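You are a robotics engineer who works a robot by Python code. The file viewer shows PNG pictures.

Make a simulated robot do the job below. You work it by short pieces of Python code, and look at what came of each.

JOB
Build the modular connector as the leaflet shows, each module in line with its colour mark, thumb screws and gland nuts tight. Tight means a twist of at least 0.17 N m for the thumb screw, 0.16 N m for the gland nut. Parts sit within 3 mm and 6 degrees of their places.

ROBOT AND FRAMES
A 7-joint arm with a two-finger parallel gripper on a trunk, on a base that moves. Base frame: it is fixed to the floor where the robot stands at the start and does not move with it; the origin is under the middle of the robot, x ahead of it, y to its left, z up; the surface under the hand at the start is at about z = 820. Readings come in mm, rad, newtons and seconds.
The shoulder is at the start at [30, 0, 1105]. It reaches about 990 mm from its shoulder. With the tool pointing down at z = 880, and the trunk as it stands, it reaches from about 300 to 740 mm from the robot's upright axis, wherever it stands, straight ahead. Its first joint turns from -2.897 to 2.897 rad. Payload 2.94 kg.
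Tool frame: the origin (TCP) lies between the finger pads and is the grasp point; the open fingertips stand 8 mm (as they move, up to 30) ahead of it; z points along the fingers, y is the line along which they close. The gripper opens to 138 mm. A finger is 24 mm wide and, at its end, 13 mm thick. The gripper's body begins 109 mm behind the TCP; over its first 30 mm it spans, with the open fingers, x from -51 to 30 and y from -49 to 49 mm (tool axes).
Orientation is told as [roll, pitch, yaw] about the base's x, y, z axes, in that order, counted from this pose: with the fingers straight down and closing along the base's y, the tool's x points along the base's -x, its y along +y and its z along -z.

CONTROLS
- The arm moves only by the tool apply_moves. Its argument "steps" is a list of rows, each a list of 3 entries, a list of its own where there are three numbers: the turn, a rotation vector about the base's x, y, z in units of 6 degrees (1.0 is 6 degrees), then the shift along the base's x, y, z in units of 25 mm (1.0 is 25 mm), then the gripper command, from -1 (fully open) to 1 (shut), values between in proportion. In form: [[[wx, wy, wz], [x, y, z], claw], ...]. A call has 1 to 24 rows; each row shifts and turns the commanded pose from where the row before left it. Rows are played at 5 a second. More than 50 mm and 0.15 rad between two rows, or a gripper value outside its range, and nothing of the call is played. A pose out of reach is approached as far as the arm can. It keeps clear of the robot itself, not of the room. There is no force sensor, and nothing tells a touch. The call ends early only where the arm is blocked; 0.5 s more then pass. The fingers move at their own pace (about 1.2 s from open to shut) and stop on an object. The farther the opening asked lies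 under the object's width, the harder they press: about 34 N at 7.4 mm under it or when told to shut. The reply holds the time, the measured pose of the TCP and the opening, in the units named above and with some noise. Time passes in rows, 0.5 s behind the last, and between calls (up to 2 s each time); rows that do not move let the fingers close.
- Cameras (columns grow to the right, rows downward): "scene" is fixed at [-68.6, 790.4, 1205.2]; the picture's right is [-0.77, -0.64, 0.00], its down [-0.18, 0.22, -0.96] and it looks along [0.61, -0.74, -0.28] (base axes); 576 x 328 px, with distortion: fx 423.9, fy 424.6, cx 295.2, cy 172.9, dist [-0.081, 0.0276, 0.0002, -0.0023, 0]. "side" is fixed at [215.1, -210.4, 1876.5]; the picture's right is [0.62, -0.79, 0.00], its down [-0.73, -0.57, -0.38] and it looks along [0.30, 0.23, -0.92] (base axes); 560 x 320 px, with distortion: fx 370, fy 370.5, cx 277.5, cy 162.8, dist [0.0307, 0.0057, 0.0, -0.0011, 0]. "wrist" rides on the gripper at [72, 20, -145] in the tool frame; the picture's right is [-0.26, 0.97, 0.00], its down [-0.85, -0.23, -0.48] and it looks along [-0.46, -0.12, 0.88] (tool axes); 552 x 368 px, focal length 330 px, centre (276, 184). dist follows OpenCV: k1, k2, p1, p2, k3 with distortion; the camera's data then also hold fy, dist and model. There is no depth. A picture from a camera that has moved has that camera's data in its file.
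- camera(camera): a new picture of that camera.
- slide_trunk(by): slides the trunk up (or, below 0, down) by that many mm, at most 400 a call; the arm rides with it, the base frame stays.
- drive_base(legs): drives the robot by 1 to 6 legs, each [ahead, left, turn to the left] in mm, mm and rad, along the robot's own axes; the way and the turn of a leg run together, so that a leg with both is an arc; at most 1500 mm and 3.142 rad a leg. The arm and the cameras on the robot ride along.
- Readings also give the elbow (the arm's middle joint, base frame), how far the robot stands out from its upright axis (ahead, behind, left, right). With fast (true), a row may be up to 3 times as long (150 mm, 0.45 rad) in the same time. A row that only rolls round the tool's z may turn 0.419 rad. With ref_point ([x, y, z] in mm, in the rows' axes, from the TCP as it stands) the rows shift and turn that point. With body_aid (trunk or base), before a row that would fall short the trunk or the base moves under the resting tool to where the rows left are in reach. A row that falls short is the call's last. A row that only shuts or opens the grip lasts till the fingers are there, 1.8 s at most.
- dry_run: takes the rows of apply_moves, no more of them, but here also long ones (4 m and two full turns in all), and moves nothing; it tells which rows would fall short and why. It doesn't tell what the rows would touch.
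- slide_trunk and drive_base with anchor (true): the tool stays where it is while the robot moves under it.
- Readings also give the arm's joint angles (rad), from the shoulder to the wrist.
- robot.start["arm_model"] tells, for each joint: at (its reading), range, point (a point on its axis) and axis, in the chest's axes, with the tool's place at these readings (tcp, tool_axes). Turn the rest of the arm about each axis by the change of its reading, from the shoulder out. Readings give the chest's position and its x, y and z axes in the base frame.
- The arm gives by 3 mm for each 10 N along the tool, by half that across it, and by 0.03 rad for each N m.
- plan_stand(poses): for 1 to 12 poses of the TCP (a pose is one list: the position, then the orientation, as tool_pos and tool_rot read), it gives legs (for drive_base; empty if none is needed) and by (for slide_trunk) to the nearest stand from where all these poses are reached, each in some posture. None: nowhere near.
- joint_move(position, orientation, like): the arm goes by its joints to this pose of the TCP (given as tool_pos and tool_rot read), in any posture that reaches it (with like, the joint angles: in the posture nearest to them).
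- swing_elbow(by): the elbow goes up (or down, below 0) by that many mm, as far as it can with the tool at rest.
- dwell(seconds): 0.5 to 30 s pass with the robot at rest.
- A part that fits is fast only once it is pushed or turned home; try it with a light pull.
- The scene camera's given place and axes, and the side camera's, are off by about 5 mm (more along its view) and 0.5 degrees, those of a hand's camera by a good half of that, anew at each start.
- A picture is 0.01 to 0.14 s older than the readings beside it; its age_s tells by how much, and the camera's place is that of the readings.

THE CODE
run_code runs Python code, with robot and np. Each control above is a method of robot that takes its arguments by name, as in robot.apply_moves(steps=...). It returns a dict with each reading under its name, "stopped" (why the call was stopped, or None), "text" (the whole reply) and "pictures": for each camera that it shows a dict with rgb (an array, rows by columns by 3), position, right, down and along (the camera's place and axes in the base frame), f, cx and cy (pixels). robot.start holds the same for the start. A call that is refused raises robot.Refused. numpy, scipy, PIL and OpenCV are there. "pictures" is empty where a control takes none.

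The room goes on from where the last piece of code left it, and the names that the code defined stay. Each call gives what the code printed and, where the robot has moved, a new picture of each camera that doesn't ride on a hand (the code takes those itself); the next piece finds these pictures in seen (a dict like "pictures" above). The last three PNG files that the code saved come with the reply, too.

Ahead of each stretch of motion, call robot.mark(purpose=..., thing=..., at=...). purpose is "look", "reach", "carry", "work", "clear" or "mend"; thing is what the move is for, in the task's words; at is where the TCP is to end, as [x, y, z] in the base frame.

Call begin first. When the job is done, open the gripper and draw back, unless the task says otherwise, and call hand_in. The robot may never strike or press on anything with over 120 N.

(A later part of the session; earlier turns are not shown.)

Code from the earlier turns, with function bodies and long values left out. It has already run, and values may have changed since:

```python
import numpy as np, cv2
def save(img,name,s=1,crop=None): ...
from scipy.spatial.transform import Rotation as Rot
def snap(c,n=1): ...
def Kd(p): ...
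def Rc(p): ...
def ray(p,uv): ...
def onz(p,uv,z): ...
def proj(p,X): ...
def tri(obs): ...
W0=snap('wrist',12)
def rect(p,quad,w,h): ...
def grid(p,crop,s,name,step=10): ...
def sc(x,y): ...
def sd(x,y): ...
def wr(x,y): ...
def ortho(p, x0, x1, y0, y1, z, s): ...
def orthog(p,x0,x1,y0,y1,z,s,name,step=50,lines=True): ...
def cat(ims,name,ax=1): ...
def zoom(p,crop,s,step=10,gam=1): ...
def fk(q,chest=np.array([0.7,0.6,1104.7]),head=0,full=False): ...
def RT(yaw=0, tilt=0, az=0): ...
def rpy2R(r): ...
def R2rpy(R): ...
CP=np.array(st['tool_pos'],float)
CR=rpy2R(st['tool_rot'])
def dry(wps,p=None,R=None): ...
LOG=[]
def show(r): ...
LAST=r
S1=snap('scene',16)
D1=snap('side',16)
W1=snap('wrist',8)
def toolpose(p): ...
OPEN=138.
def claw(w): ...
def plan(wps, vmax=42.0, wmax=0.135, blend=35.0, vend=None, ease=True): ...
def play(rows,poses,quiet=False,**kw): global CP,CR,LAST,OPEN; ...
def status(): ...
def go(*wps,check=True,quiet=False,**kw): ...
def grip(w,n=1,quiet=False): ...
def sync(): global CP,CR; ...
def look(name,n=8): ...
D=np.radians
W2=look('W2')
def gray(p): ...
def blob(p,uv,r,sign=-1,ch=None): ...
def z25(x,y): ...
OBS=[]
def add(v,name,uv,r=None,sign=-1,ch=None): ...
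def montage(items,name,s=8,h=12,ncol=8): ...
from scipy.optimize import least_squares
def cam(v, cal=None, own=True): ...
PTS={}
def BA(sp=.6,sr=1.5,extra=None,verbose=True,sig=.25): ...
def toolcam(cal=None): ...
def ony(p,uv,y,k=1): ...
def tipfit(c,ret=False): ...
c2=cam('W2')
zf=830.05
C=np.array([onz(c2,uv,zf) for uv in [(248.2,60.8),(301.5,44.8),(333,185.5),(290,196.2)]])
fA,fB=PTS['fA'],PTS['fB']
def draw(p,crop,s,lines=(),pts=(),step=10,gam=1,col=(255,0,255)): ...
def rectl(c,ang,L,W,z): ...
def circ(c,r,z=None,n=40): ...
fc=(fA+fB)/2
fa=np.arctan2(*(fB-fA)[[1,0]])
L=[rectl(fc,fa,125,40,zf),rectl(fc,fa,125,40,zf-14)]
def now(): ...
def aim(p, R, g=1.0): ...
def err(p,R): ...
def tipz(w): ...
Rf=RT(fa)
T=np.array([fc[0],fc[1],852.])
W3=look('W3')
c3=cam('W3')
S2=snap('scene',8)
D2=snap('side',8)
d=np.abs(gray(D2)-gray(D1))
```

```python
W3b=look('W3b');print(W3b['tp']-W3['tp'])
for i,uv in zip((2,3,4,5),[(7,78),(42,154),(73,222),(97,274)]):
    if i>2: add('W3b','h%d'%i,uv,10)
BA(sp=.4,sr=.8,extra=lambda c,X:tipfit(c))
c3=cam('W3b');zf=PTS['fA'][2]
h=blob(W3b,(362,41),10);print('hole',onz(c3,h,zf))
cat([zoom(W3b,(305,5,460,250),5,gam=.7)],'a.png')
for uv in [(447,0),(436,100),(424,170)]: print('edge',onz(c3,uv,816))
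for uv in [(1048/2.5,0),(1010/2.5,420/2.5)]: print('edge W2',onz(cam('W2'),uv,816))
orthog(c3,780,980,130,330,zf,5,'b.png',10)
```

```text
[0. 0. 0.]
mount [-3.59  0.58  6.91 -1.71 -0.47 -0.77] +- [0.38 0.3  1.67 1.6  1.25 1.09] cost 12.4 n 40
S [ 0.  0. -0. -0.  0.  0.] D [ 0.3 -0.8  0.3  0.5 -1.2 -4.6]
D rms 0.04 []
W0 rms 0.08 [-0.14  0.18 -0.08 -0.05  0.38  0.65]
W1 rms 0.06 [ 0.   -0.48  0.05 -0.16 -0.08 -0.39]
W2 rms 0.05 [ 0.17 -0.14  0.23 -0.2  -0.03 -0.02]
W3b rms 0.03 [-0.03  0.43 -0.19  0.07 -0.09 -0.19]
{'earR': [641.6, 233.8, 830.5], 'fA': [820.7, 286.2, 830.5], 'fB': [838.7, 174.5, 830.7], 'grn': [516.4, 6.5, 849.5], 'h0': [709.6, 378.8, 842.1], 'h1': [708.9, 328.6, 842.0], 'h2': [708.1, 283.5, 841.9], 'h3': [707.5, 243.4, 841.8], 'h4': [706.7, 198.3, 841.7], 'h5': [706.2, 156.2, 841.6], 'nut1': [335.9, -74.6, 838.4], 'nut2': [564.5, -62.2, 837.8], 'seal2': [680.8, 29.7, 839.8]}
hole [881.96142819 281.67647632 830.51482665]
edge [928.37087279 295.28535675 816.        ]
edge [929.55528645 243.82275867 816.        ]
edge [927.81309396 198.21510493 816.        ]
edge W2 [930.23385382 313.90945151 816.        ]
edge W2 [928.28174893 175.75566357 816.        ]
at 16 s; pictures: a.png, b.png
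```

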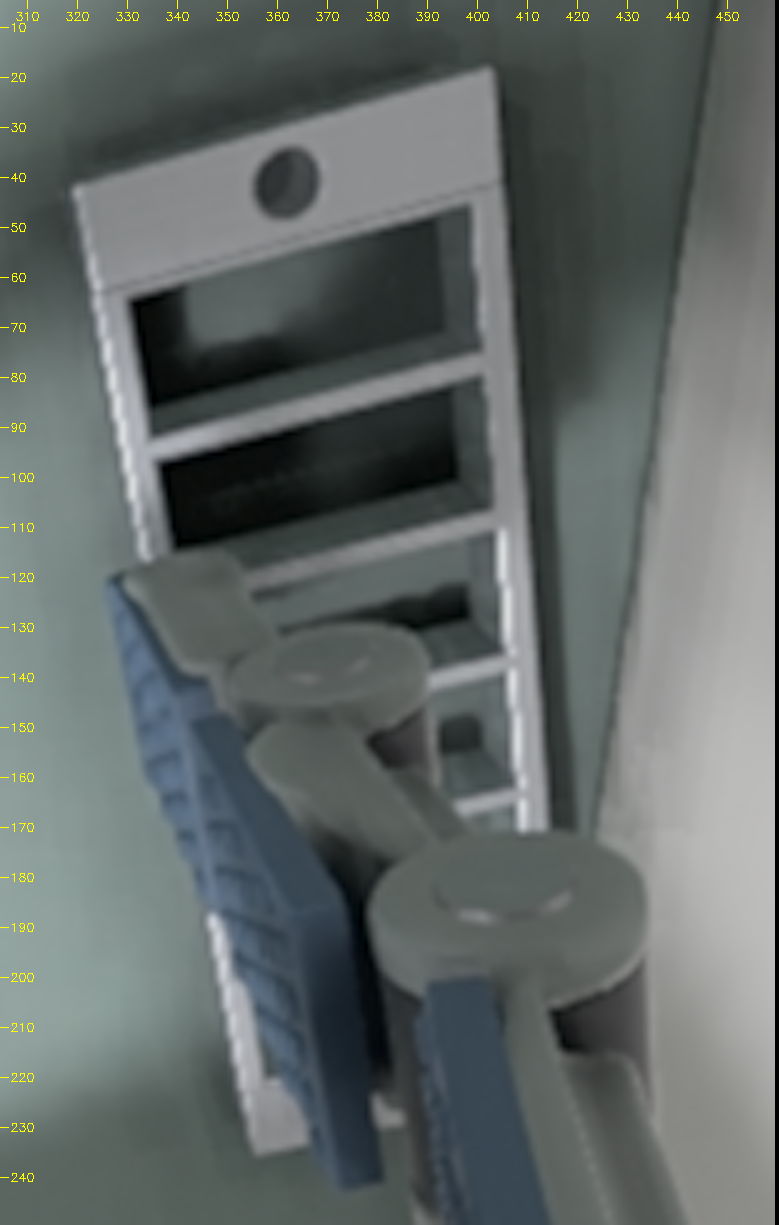

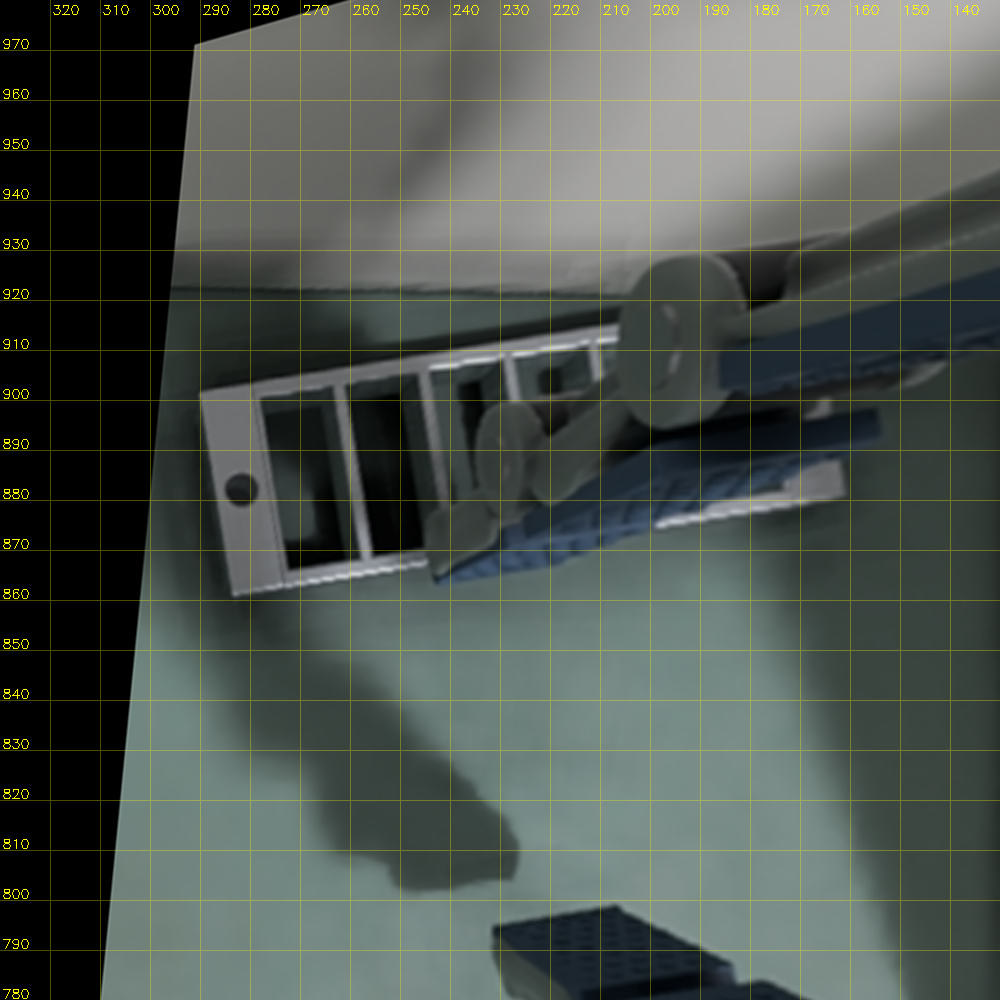

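```python
cat([zoom(W0,(395,332,420,360),14),zoom(W1,(505,80,545,110),12),zoom(W2,(368,0,402,26),14)],'a.png')
cat([zoom(W0,(210,205,235,230),14),zoom(W1,(262,270,290,298),14),zoom(W2,(26,268,64,308),12)],'b.png')
fA2=onz(c3,h,zf);cn=[onz(c3,uv,zf) for uv in [(319.2,41.5),(403.3,18.2),(355.6,235.8)]];print(np.round(cn,1))
e=cn[2]-cn[0];print(np.linalg.norm(e),np.degrees(np.arctan2(e[1],e[0])),np.linalg.norm(cn[1]-cn[0]),(cn[1]+cn[2])/2)
```

```text
[[860.8 283.6 830.5]
 [901.7 290.  830.5]
 [880.9 160.8 830.5]]
124.51613081958034 -80.7304030704523 41.34536210323442 [891.29368931 225.38678326 830.51482665]
at 16 s; pictures: a.png, b.png
```

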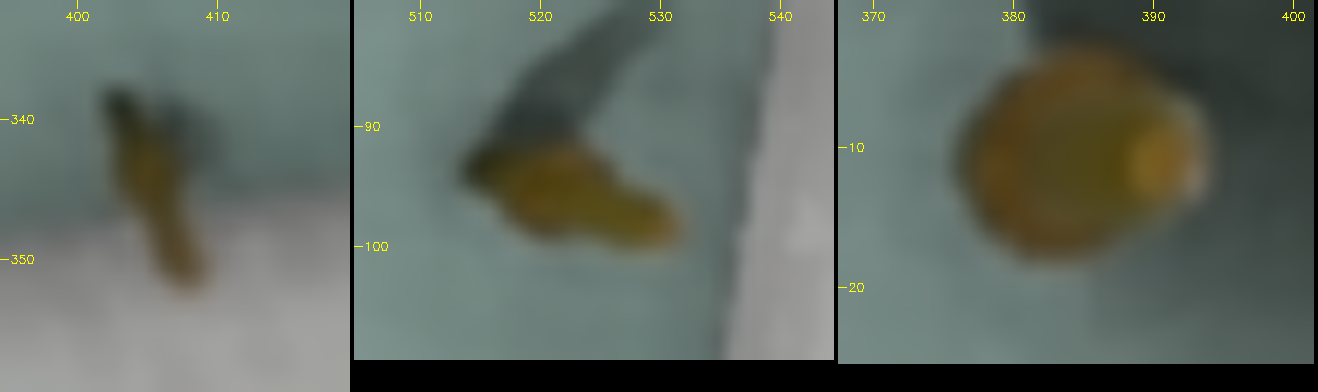

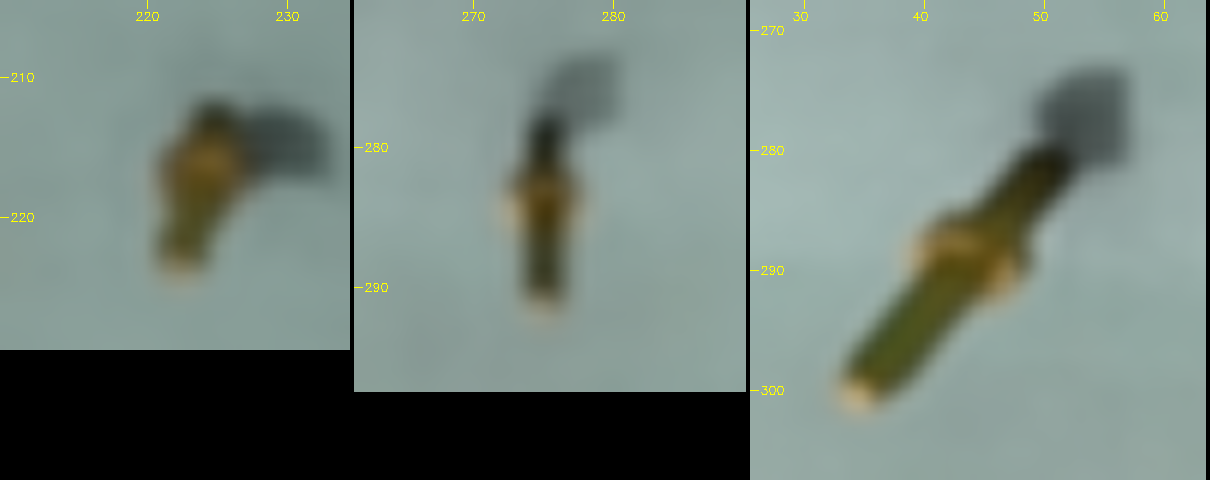

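```python
def T3(*o):
    X,e=tri([(cam(v),uv) for v,uv in o]);print(X.round(1),e);return X
p2t=T3(('W0',(408,351.5)),('W1',(530.5,98.5)),('W2',(390.5,11)))
p2c=T3(('W0',(405,343.5)),('W1',(521.5,95.3)),('W2',(383.5,10.7)))
p1t=T3(('W0',(222.3,223.3)),('W1',(275,291.3)),('W2',(34.5,300.5)))
p1c=T3(('W0',(223.8,217)),('W1',(275,284)),('W2',(44,289)))
p1b=T3(('W0',(224.8,213)),('W1',(275.2,278.8)),('W2',(51,281)))
fc=np.array([891.2,225.6,zf]);fa=D(-80.8)
u=np.array([np.cos(fa),np.sin(fa),0]);n=np.array([-u[1],u[0],0])
print('pin in frame axes',(p2c-fc)@u,(p2c-fc)@n)
for uv in [(210,286),(380,274)]: print('stand edge',onz(c3,uv,820))
```

```text
[901.2 310.8 844.6] [array([-0.2,  0.3]), array([-0.6, -0. ]), array([ 0.3, -0.8])]
[901.1 310.9 828.4] [array([-0.2,  0.4]), array([-0.7, -0.1]), array([ 0.3, -0.8])]
[536.5  77.4 846.7] [array([-0.2,  0.1]), array([ 0.1, -0.1]), array([-0.2, -0.1])]
[536.5  77.4 830.6] [array([-0.1,  0. ]), array([ 0.1, -0.2]), array([-0.2,  0.1])]
[537.   77.2 818.7] [array([-0. , -0.1]), array([ 0.2, -0.2]), array([-0.3,  0.3])]
pin in frame axes -82.58753877778643 23.355444344413673
stand edge [771.17166652 115.42497601 820.        ]
stand edge [902.57835368 113.84544766 820.        ]
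at 16 s; pictures: none, as the robot has not moved
```

```python
import builtins
def play(rows,poses,quiet=False,**kw):
    global CP,CR,OPEN,LAST
    nc=int(np.ceil(len(rows)/24));sz=int(np.ceil(len(rows)/nc))
    for i in range(0,len(rows),sz):
        r=robot.apply_moves(steps=[[[float(v) for v in a],[float(v) for v in b],float(c)] for a,b,c in rows[i:i+sz]],**kw);LAST=r
        CP,CR,OPEN=poses[min(i+sz,len(rows))-1];CP=np.array(CP)
        LOG.append((r['clock'],CP.copy(),CR.copy(),OPEN,r['tool_pos'],r['tool_rot'],r['width'],r['joint angles']))
        extra=[l for l in r['text'].split('\n') if l.split(':')[0] not in ('clock','tool_pos','tool_rot','width','joint angles','elbow','trunk travel left (down, up)','robot x, y, heading','stands out','chest position','chest axes',"joints allow a turn about the tool's z of")]
        if extra: print('EXTRA',extra)
        if r['stopped'] or any('short' in e for e in extra):
            print('STOPPED',r['text']);raise RuntimeError('stopped')
    if not quiet: status()
    return r
Rg=RT(fa+np.pi/2,D(13),fa+np.pi/2)
tip=fc-3*n;tip[2]=824.7;Tg=tip-tipz(123)*Rg[:,2]
robot.mark(purpose='reach',thing='frame',at=Tg.round(1).tolist())
go(([840,228,888],RT(D(-30),D(4),D(9)),64),(Tg-Rg[:,2]*16,Rg,137))
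W4=look('W4');c4=cam('W4')
cat([draw(c4,(0,0,552,368),2.5,[rectl(fc,fa,124,41,zf)],[p2t],50)],'a.png')
```

```text
t 18.8 cmd [881.7 224.1 853.2] read [884.0, 224.0, 852.7] cam-cmd [ 2.37  0.25 -0.38] rot err mrad [-0.1  3.5 -0.1] w 137.0 q [-0.506, 1.119, 0.344, 0.925, -0.134, 1.012, -0.991]
at 19 s; pictures: scene, side, a.png
```

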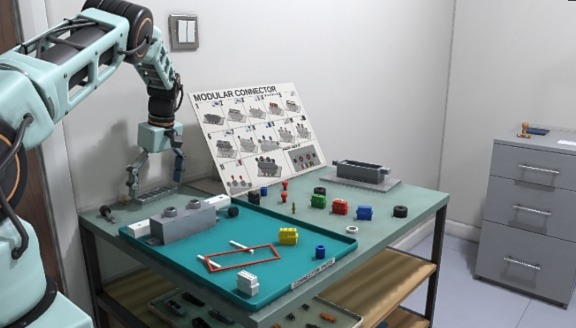

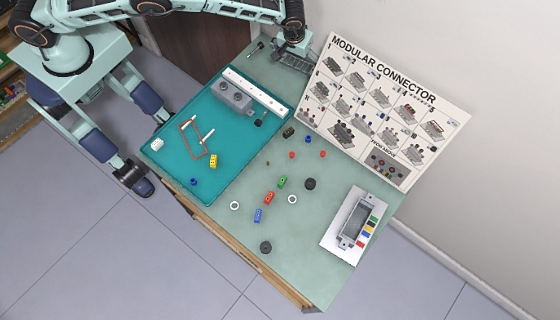

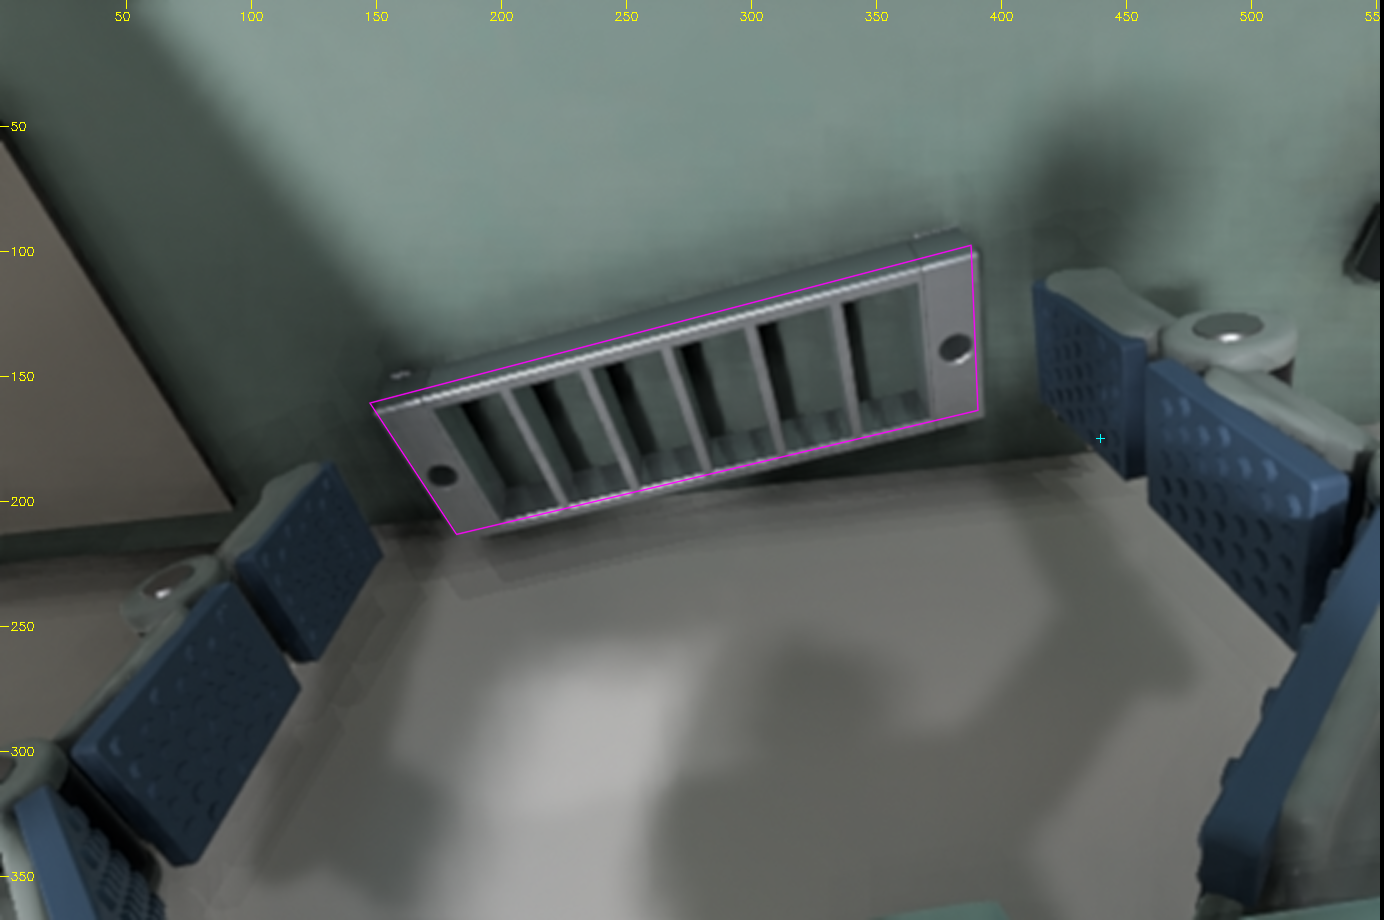

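```python
cat([zoom(W4,(140,150,215,222),8),zoom(W4,(345,85,410,175),8)],'a.png')
ha=blob(W4,(381.5,138.5),9);hb=blob(W4,(176.5,189.5),9);print(ha,hb)
for z in (828,830.5,833):
    A=onz(c4,ha,z);B=onz(c4,hb,z);print(z,A.round(1),B.round(1),np.linalg.norm(A-B),((A+B)/2).round(1),np.degrees(np.arctan2(*(B-A)[[1,0]])))
print(W4['tp'],Tg)
```

```text
[381.473942   138.35743839] [175.97796117 189.99682638]
828 [885.7 284.  828. ] [904.9 168.5 828. ] 117.09525081032125 [895.3 226.2 828. ] -80.57278320372143
830.5 [883.9 283.  830.5] [902.8 169.5 830.5] 115.05887472130456 [893.3 226.3 830.5] -80.5727832037214
833 [882.2 282.1 833. ] [900.7 170.6 833. ] 113.0224986322879 [891.4 226.3 833. ] -80.57278320372144
[884.11736301 224.31847222 852.82386219] [885.29644288 224.64383239 837.60991421]
at 19 s; pictures: a.png
```

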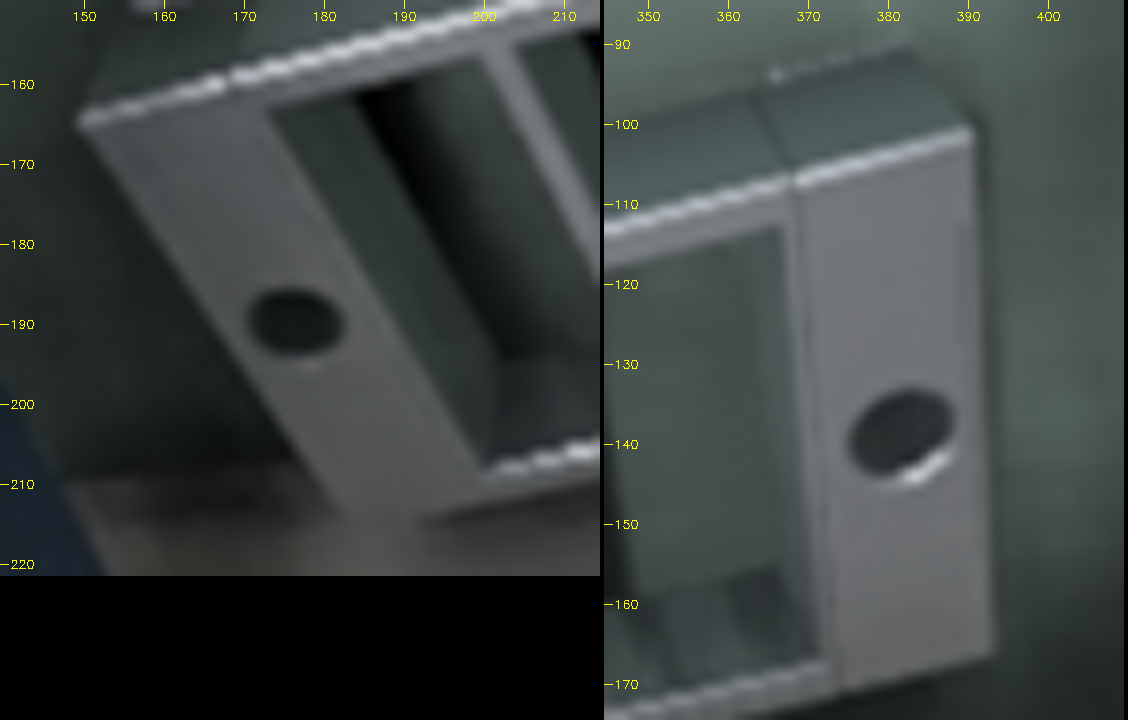

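```python
fc=np.array([891.4,226.3,833.]);tip=fc-3*n;tip[2]=826.6;Tg=tip-tipz(123)*Rg[:,2]
p,R=aim(Tg,Rg);go((p,Rg));err(Tg,Rg)
grip(110)
W5=look('W5');c5=cam('W5')
cat([draw(c5,(0,0,552,368),2.5,[rectl(fc,fa,124,41,833)],[p2t],50)],'a.png')
```

```text
t 19.6 cmd [883.1 225.1 839.9] read [884.9, 224.7, 839.3] cam-cmd [ 1.05 -0.88  0.03] rot err mrad [ 0.9  5.4 -1.3] w 137.0 q [-0.508, 1.136, 0.34, 0.927, -0.136, 0.993, -0.99]
   off by [-1.32 -1.13  0.41] [ 0.9  5.4 -1.3]
t 20.3 cmd [883.1 225.1 839.9] read [884.9, 224.8, 839.4] cam-cmd [ 1.1  -0.76  0.18] rot err mrad [ 1.   5.  -1.3] w 122.7 q [-0.508, 1.136, 0.342, 0.927, -0.136, 0.993, -0.99]
at 20 s; pictures: scene, side, a.png
```

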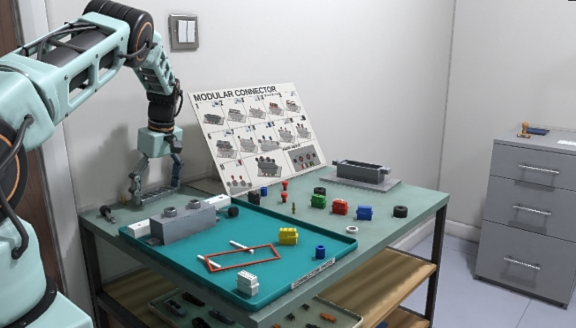

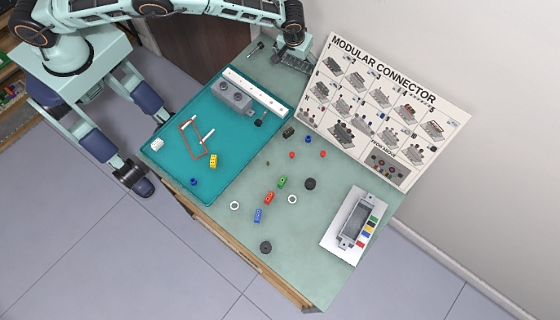

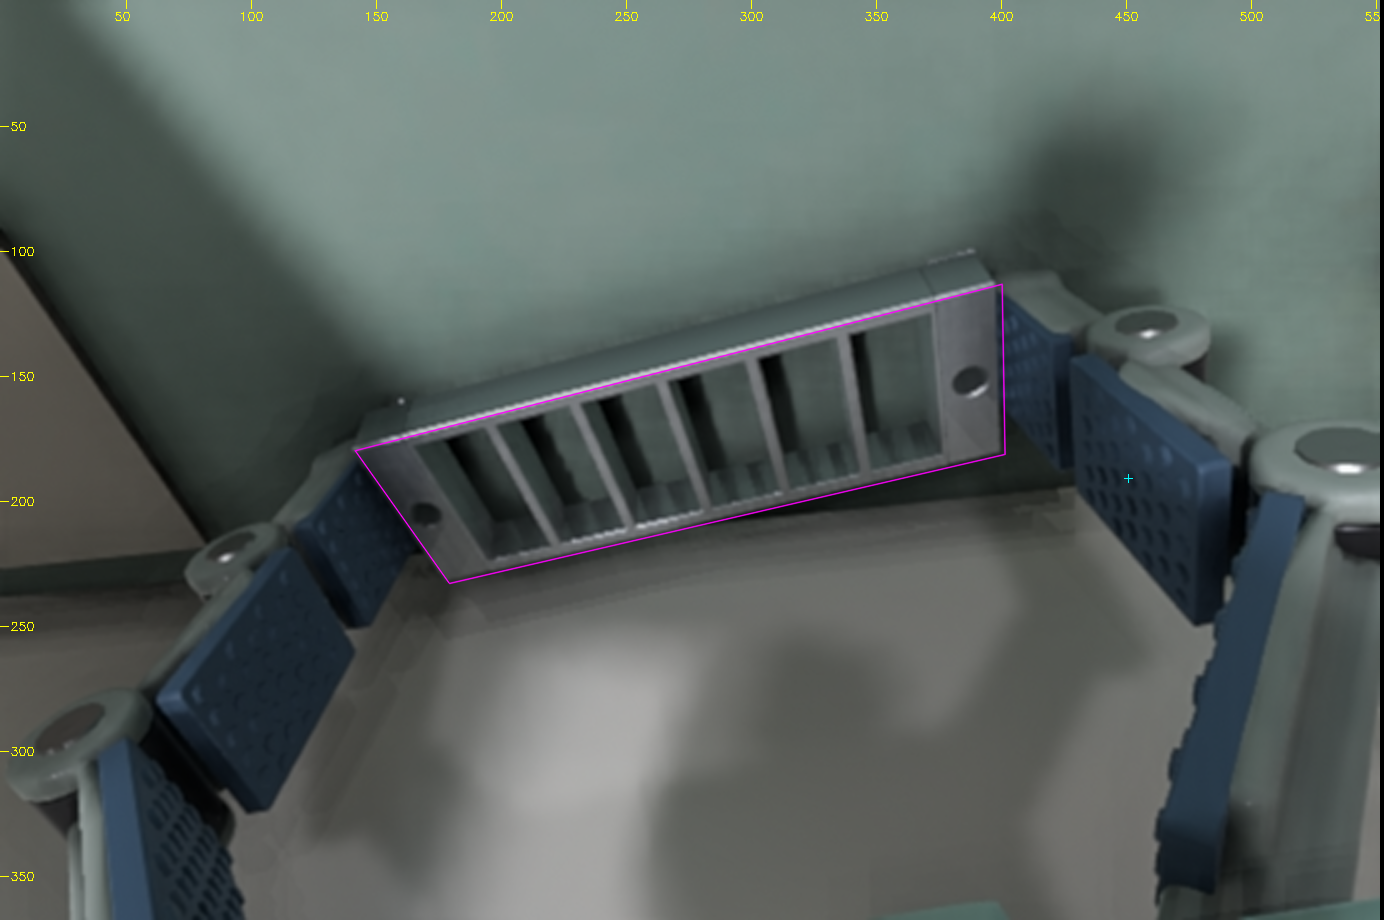

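```python
robot.mark(purpose='carry',thing='frame',at=[544,-232,885])
go((CP-Rg[:,2]*45,),([790,255,990],))
W6=look('W6')
cat([zoom(W6,(0,0,552,368),2.5,50)],'a.png')
print(blob(W5,(387.5,152),9),blob(W5,(170,205),8),blob(W6,(387.5,152),9),blob(W6,(170,205),8))
```

```text
t 22.0 cmd [790. 255. 990.] read [791.2, 255.1, 988.1] cam-cmd [ 1.37 -1.38 -1.73] rot err mrad [-0.4  3.1 -0.6] w 122.7 q [-0.318, 0.709, 0.405, 1.311, -0.072, 1.058, -1.047]
[387.63868993 151.24351111] [169.191277   205.17084549] [387.50289927 151.27183939] [168.7002485  205.25764887]
at 22 s; pictures: scene, side, a.png
```

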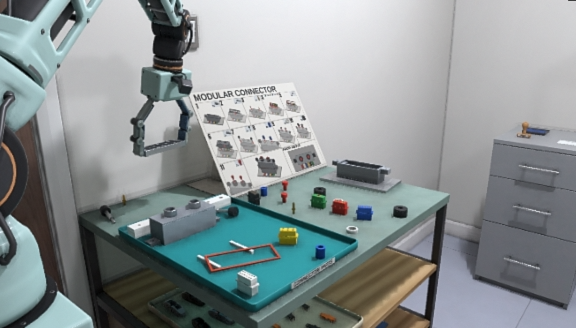

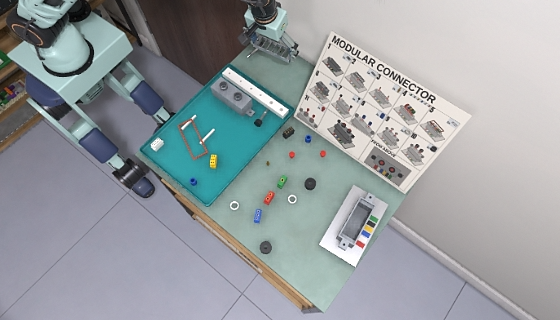

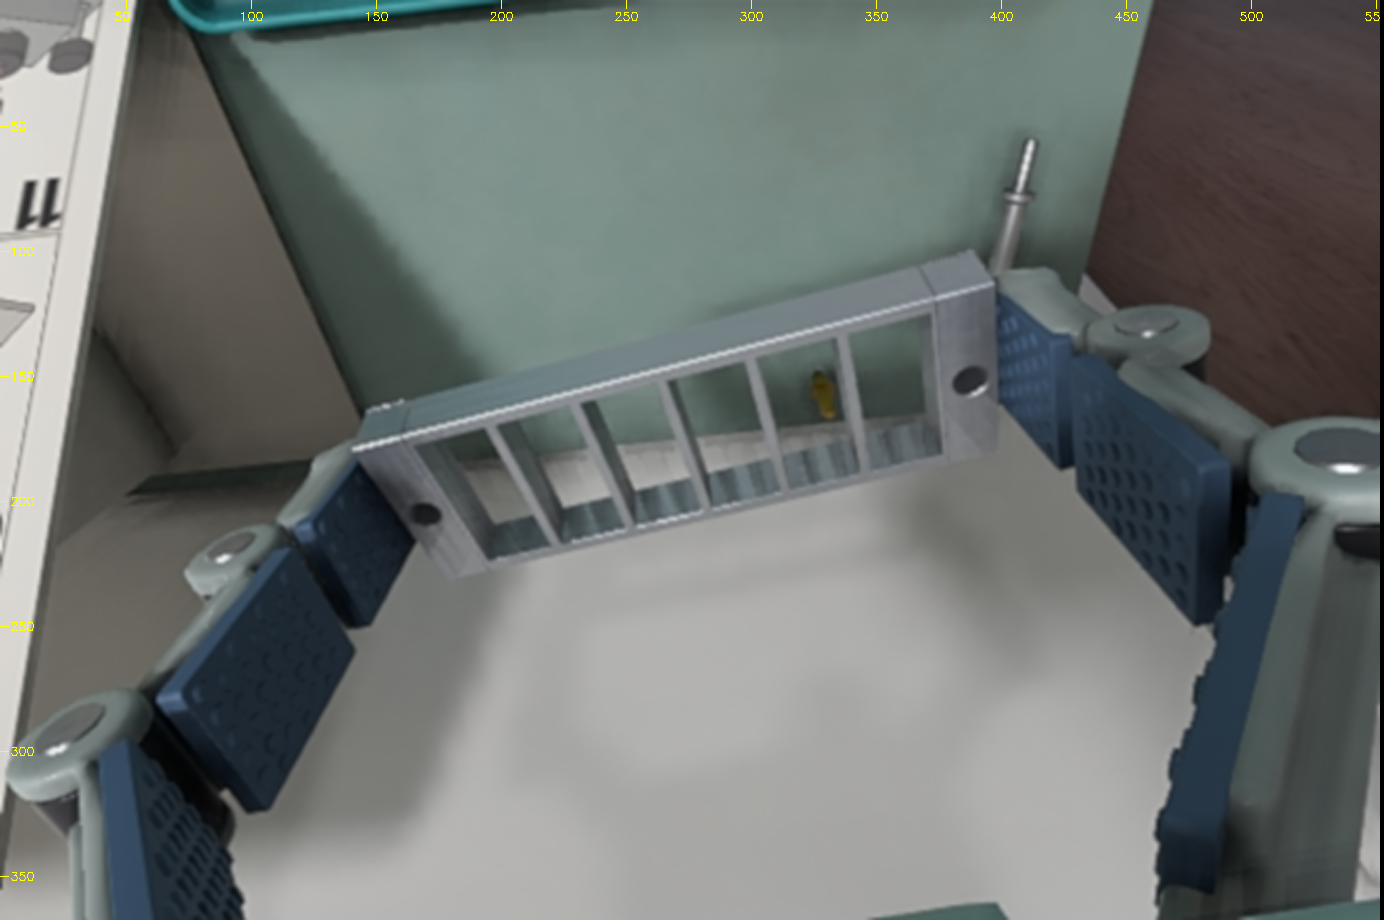

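```python
r=robot.drive_base(legs=[[0,-100,0],[0,-337*1.538,1.538]]);LAST=r;print(r['text'])
x,y,hd=r['robot x, y, heading']
d=np.array([-8-x,140-y]);c_,s_=np.cos(hd/2),np.sin(hd/2)
leg=[float(c_*d[0]+s_*d[1]),float(-s_*d[0]+c_*d[1]),float(-hd)];print(leg)
if not r['stopped'] and x<-5:
    r=robot.drive_base(legs=[leg]);LAST=r;print(r['text'])
```

```text
clock: 28.1
tool_pos: [504.6, 795.4, 988.5]
tool_rot: [0.001, -0.229, 1.681]
width: 122.7
joint angles: [-0.312, 0.707, 0.407, 1.316, -0.066, 1.052, -1.052]
elbow: [253.3, 517.3, 1356.7]
trunk travel left (down, up): [-325.0, 129.0]
robot x, y, heading: [-15.7, 433.7, -0.017]
stands out: [604.0, 283.0, 398.0, 283.0]
chest position: [-18.7, 430.0, 1104.5]
chest axes: [[0.9999, -0.0157, -0.0003], [0.0157, 0.9999, -0.0002], [0.0003, 0.0002, 1.0]]
cut short: leg 2
[10.196141777864613, -293.62394093950456, 0.017]
clock: 31.2
tool_pos: [505.7, 512.8, 987.5]
tool_rot: [0.002, -0.23, 1.7]
width: 122.7
joint angles: [-0.314, 0.707, 0.407, 1.316, -0.066, 1.054, -1.051]
elbow: [258.6, 229.4, 1358.8]
trunk travel left (down, up): [-325.0, 129.0]
robot x, y, heading: [-12.1, 138.7, 0.0]
stands out: [604.0, 283.0, 398.0, 283.0]
chest position: [-10.9, 139.2, 1104.2]
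chest axes: [[1.0, 0.0018, -0.0002], [-0.0018, 1.0, -0.0004], [0.0002, 0.0004, 1.0]]
at 31 s; pictures: scene, side
```

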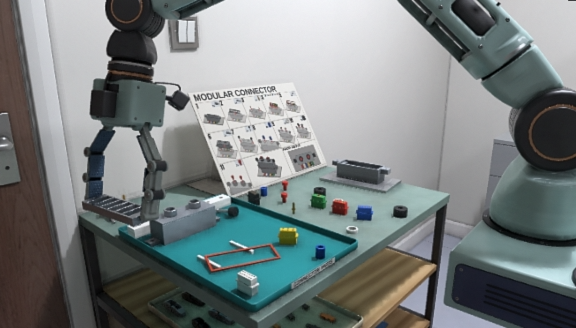

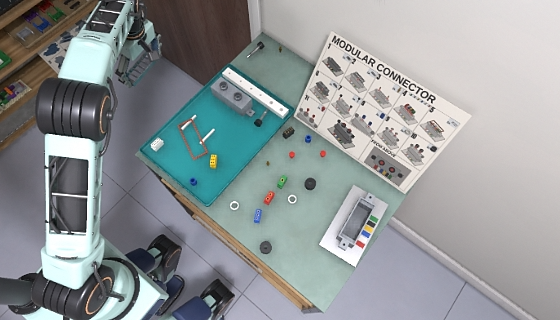

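```python
add('D','eN',(343.5,244),2.5);add('D','eF',(369.8,196.7),2.5)
for z in (870,875): print([onz(cam('D'),o[2],z).round(1) for o in OBS if o[0]=='D' and o[1] in('eN','eF')])
sync();print(CP,R2rpy(CR))
Rp=RT(D(96.2),D(13),D(96.2))
go(([520,100,1000],),([545,-240,965],Rp),blend=200)
W7=look('W7')
cat([zoom(W7,(0,0,552,368),2.5,50)],'a.png')
```

```text
[array([ 465.9, -242.4,  870. ]), array([ 621.7, -226.9,  870. ])]
[array([ 464.7, -242.2,  875. ]), array([ 619.7, -226.8,  875. ])]
[505.212213   514.2158235  988.53897905] [ 0.00046122 -0.23036011  1.70019107]
t 35.7 cmd [ 545. -240.  965.] read [541.9, -242.1, 963.0] cam-cmd [-3.13 -1.29 -1.09] rot err mrad [-5.2  5.1  3.3] w 122.7 q [0.763, 1.119, 0.253, 0.567, -0.066, 1.623, -2.309]
at 36 s; pictures: scene, side, a.png
```

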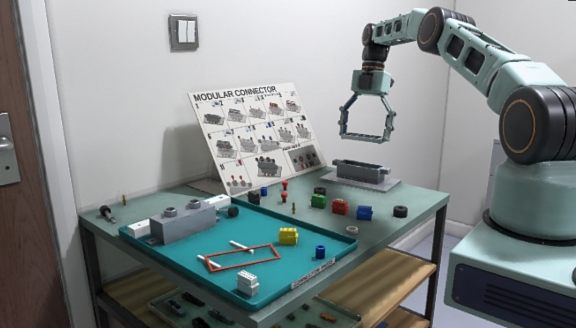

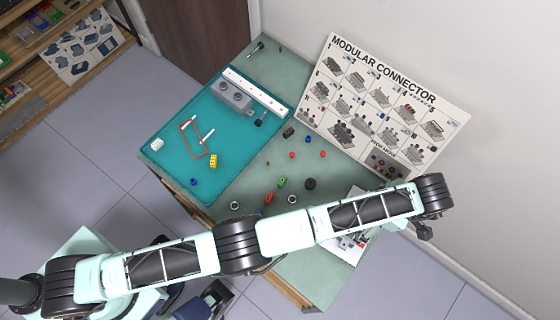

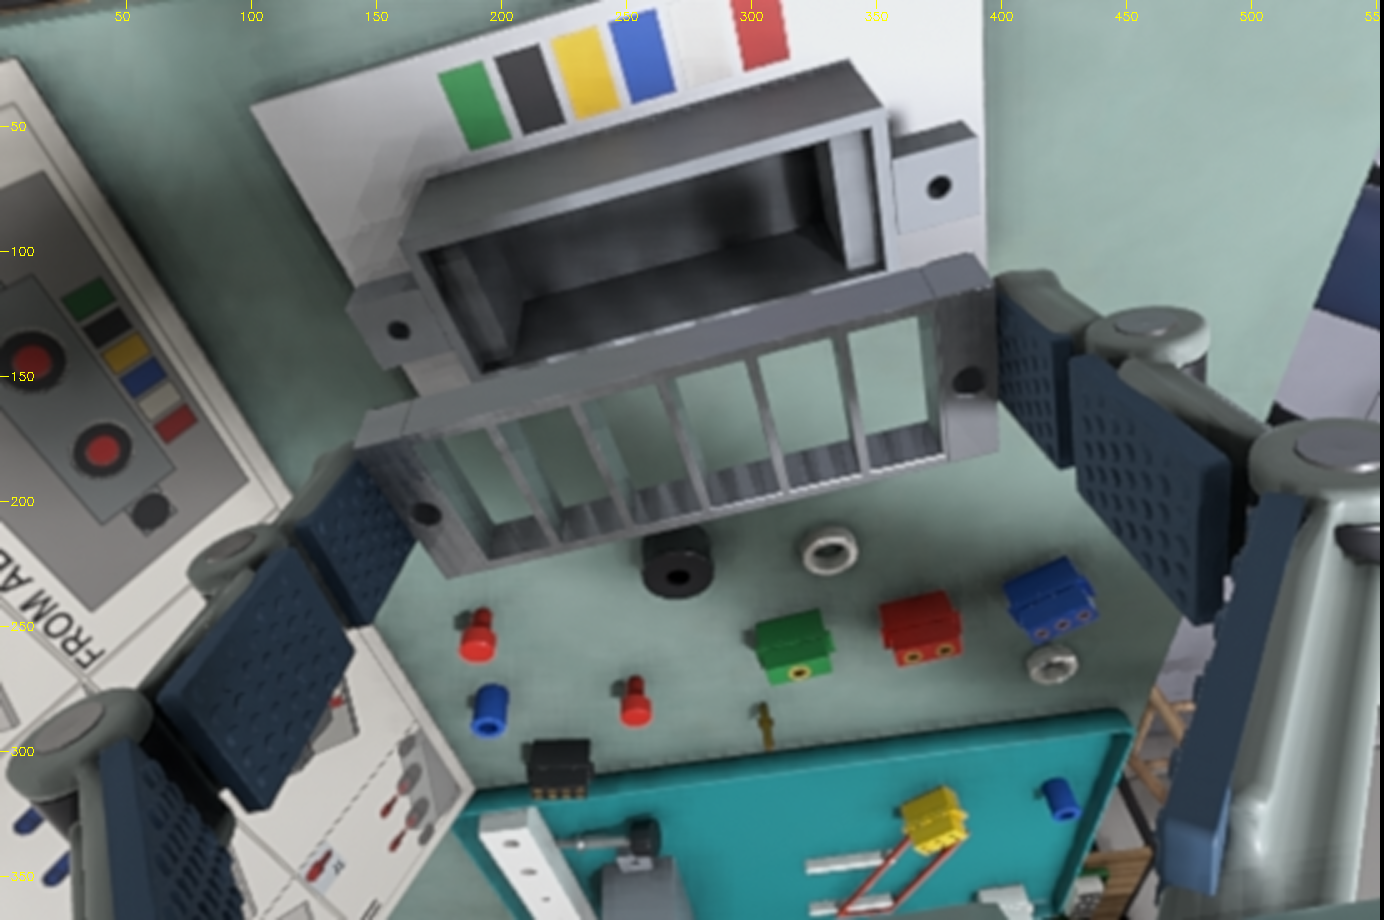

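```python
cat([zoom(W7,(130,55,225,160),8,gam=.8),zoom(W7,(305,15,405,125),8,gam=.8)],'a.png')
cat([zoom(W6,(135,150,215,240),8,gam=.8),zoom(W6,(345,92,415,192),8,gam=.8)],'b.png')
```

```text
at 36 s; pictures: a.png, b.png
```

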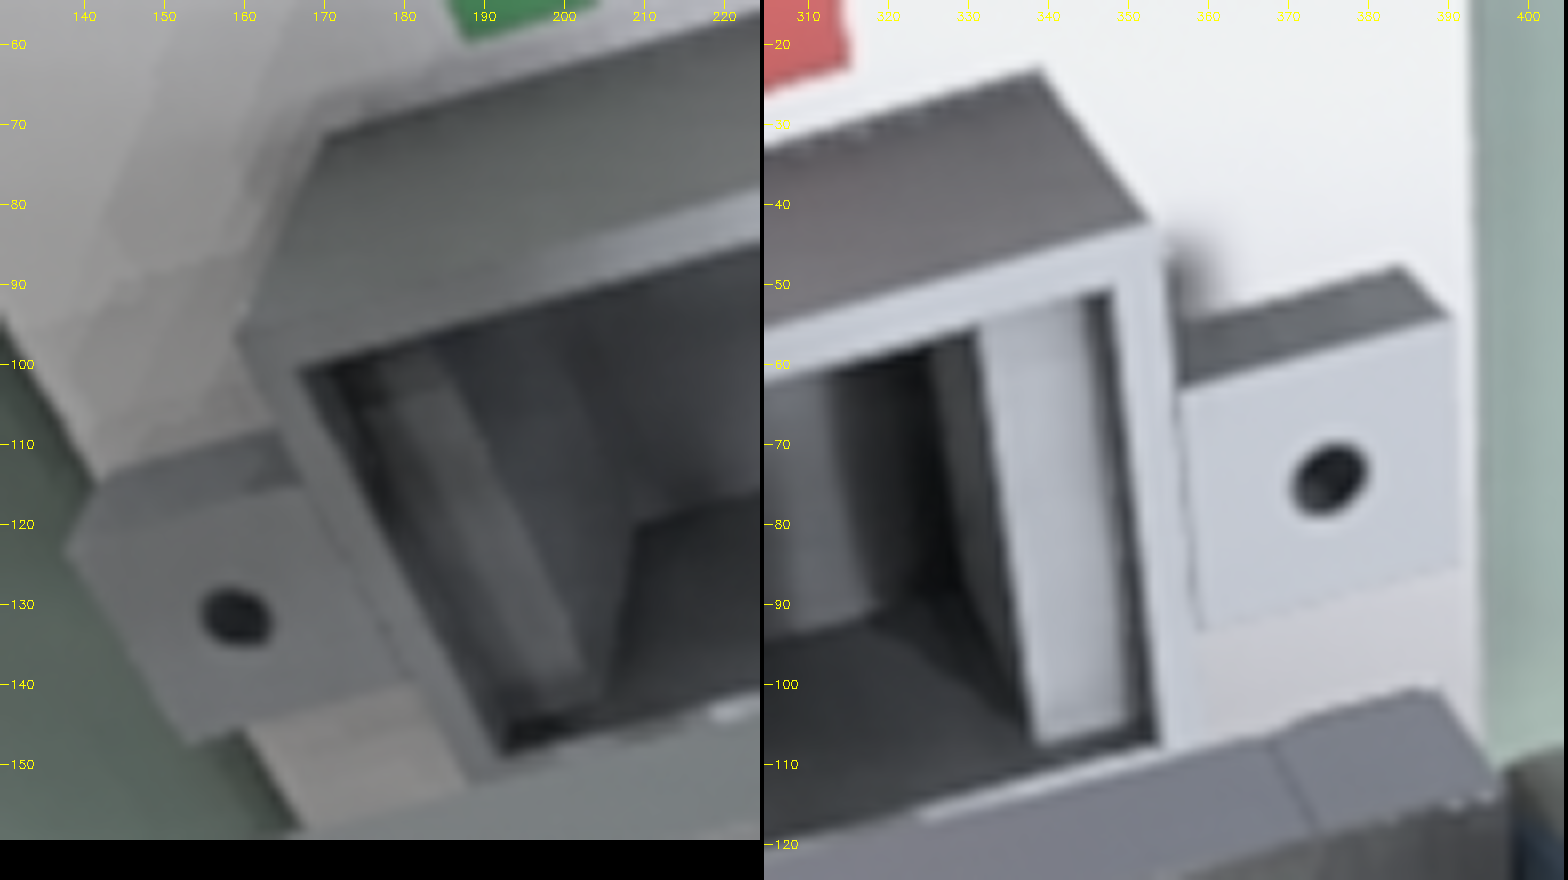

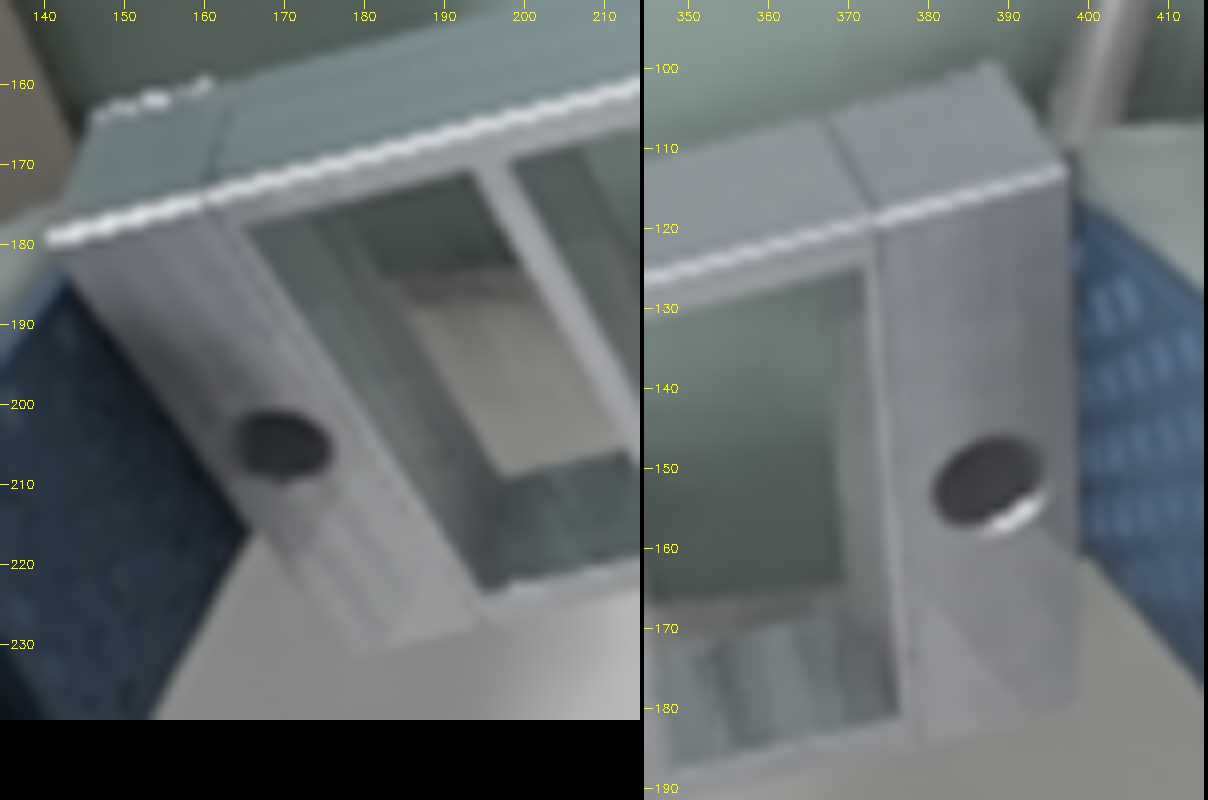

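```python
add('W7','eN',(375.2,74.5),7.5);add('W7','eF',(159,131.8),7.5)
c7=cam('W7')
for nm,r_,ch in (('nut2',6,None),('grn',2.6,(1,0,0)),('seal2',3.5,(0,0,1)),('h5',4,None),('h4',4,None),('h3',3,None)):
    uv=proj(c7,PTS[nm])[0];print(nm,uv.round(1),add('W7',nm,uv,r_,-1,ch).round(1))
montage([o for o in OBS if o[0]=='W7'],'a.png')
BA(sp=.6,sr=1.,extra=lambda c,X:tipfit(c))
def fit(f,x0,show=True):
    s=least_squares(f,np.array(x0,float),loss='soft_l1',f_scale=1.)
    try: sd_=np.sqrt(np.diag(np.linalg.inv(s.jac.T@s.jac)))
    except: sd_=np.zeros(len(x0))
    if show: print('x',s.x.round(2),'\nsd',sd_.round(2),'\nres',s.fun.round(1))
    return s.x
tc=toolcam()
Rrel=Rg.T@np.array([-u,-n,[0,0,1]]).T   # frame axes in the tool frame (x along tool y, y toward the camera, z up)
print(Rrel.round(3),Rg.T@(fc-W5['tp']))
def frm(x):
    R=Rot.from_rotvec(D(x[3:6])).as_matrix()@Rrel;L,W,H,dh=x[6:10]
    P_=np.array([[-L/2,W/2,0],[L/2,W/2,0],[-L/2,-W/2,0],[L/2,-W/2,0],[-L/2,W/2,-H],[L/2,W/2,-H],[-dh/2,0,0],[dh/2,0,0]])
    return P_@R.T+x[:3]
uvF=np.array([(140.2,179.6),(397.6,112.8),(179.5,231.8),(398.8,180.2),(145.8,163.8),(388.8,99.3),(169.8,205.2),(387.6,151.8)])
xF=fit(lambda x:np.r_[((proj(tc,frm(x))-uvF)/.4).ravel(),(x[6]-123.2)/.4,x[1]/.5],[-3,0,8,0,0,0,123,41,14,112])
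```

```text
nut2 [270.1 231. ] [270.9 230.4]
grn [318.4 269.1] [319.3 268.8]
seal2 [193.9 290.8] [195.  290.8]
h5 [202.9 337.3] [204.3 337.1]
h4 [210.  348.7] [211.2 348.4]
h3 [216.8 359.8] [218.  359.3]
mount [-3.6   0.8   6.48 -0.73 -0.32 -0.  ] +- [0.36 0.25 1.63 1.21 1.22 1.06] cost 14.2 n 50
S [-0. -0. -0. -0.  0. -0.] D [ 2.  -0.4 -1.2 -0.2 -1.4 -2. ]
D rms 0.06 []
W0 rms 0.08 [-0.28  0.54 -0.15  0.03  0.49  1.04]
W1 rms 0.04 [ 0.05 -0.58 -0.05 -0.07 -0.08  0.05]
W2 rms 0.06 [ 0.09 -0.2   0.17  0.01 -0.27  0.21]
W3b rms 0.04 [-0.19  0.43 -0.3   0.04 -0.08 -0.26]
W7 rms 0.07 [ 0.32 -0.18  0.34  0.28 -0.07 -1.33]
{'eF': [621.9, -226.0, 873.3], 'eN': [466.7, -241.8, 873.8], 'earR': [641.7, 233.9, 830.4], 'fA': [820.5, 286.2, 830.7], 'fB': [838.5, 174.4, 831.0], 'grn': [516.1, 6.6, 849.9], 'h0': [709.4, 378.7, 842.3], 'h1': [708.7, 328.7, 842.2], 'h2': [707.9, 283.6, 842.1], 'h3': [707.2, 243.4, 842.1], 'h4': [706.4, 198.4, 842.0], 'h5': [705.8, 156.3, 842.0], 'nut1': [335.5, -74.5, 838.9], 'nut2': [564.3, -62.5, 837.9], 'seal2': [680.5, 29.9, 840.4]}
[[ 0.     0.974 -0.225]
 [ 1.    -0.    -0.   ]
 [-0.    -0.225 -0.974]] [-5.62132542  0.79549159  8.54459614]
x [ -5.2   -0.03   8.42  -0.11   1.52  -0.28 123.2   41.6   12.06 113.29] 
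sd [0.3  0.17 0.56 0.42 0.51 0.19 0.4  0.39 0.29 0.52] 
res [ 0.  -0.1 -0.1 -0.4 -0.6 -0.7 -0.2  0.1  0.   0.2 -0.1 -0.1  0.5  0.7  0.4  0.4 -0.  -0.1]
at 36 s; pictures: a.png
```

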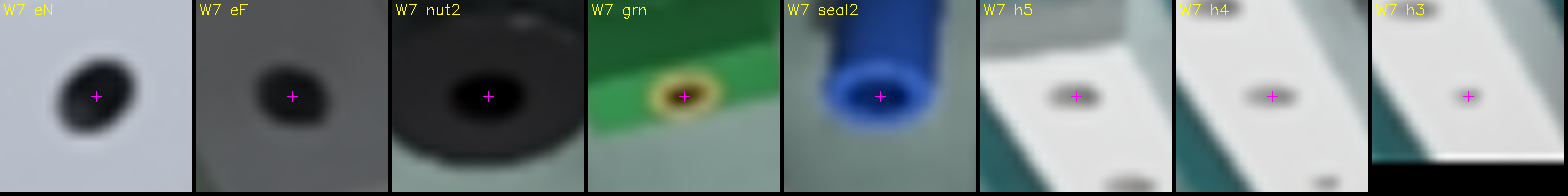

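```python
Rrel=W5['tR'].T@np.array([-u,-n,[0,0,1]]).T
xF=fit(lambda x:np.r_[((proj(tc,frm(x))-uvF)/.4).ravel(),(x[6]-123.2)/.4,x[1]/.5,x[3]/.2,x[4]/.2],xF)
def hs(x,pts):
    c,s=np.cos(D(x[3])),np.sin(D(x[3]));pts=np.array(pts,float)
    return pts@np.array([[c,s,0],[-s,c,0],[0,0,1]])+x[:3]
def hpts(x):
    Lo,Wo,Li,Wi,de,dl,ll,H=x[4:12]
    return hs(x,[[Lo/2,-Wo/2,0],[-Lo/2,-Wo/2,0],[Li/2,-Wi/2,0],[-Li/2,-Wi/2,0],[Li/2,Wi/2,0],[-Li/2,Wi/2,0],[de/2,0,0],[-de/2,0,0],[-ll,Wi/2,-dl],[-Li/2,Wi/2,-dl],[Lo/2,-Wo/2,-H],[-Lo/2,-Wo/2,-H]])
uvH=np.array([(159,96),(354.2,42),(166.8,100.8),(348,50.3),(192,149.2),(354,107.6),(159,131.8),(375.2,74.4),(338.3,107.8),(349.7,104.8),(170,71.3),(339,22.8)])
c7=cam('W7')
xH=fit(lambda x:np.r_[((proj(c7,hpts(x))-uvH)/.4).ravel(),(x[2]-873.5)/.3],[544,-234,873.5,5.8,132,50,124,42,156,5,52,40])
```

```text
x [ -4.87   0.03   7.97  -0.01   0.23  -0.09 123.2   40.75  12.25 112.88] 
sd [0.3  0.12 0.58 0.19 0.35 0.12 0.4  0.43 0.37 0.52] 
res [ 0.2 -0.9 -0.1 -0.9 -3.2  0.4  1.   0.   1.1  0.1 -0.5  0.6 -0.   0.4 -0.1  0.1  0.   0.1 -0.1  1.1]
x [ 544.21 -233.89  873.5     5.7   131.28   50.11  123.43   41.56  156.04    5.28   51.47   42.8 ] 
sd [0.1  0.21 0.3  0.08 0.55 0.51 0.34 0.35 0.48 0.68 0.33 0.87] 
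res [-1.2  0.6 -2.   0.1  0.2 -1.  -0.3  0.5  0.2 -0.2  0.   0.4  0.3 -0.1  0.3  0.1  0.1  0.2  6.4 -1.2 -0.1 -0.2  0.1  0.1 -0. ]
at 36 s; pictures: none, as the robot has not moved
```

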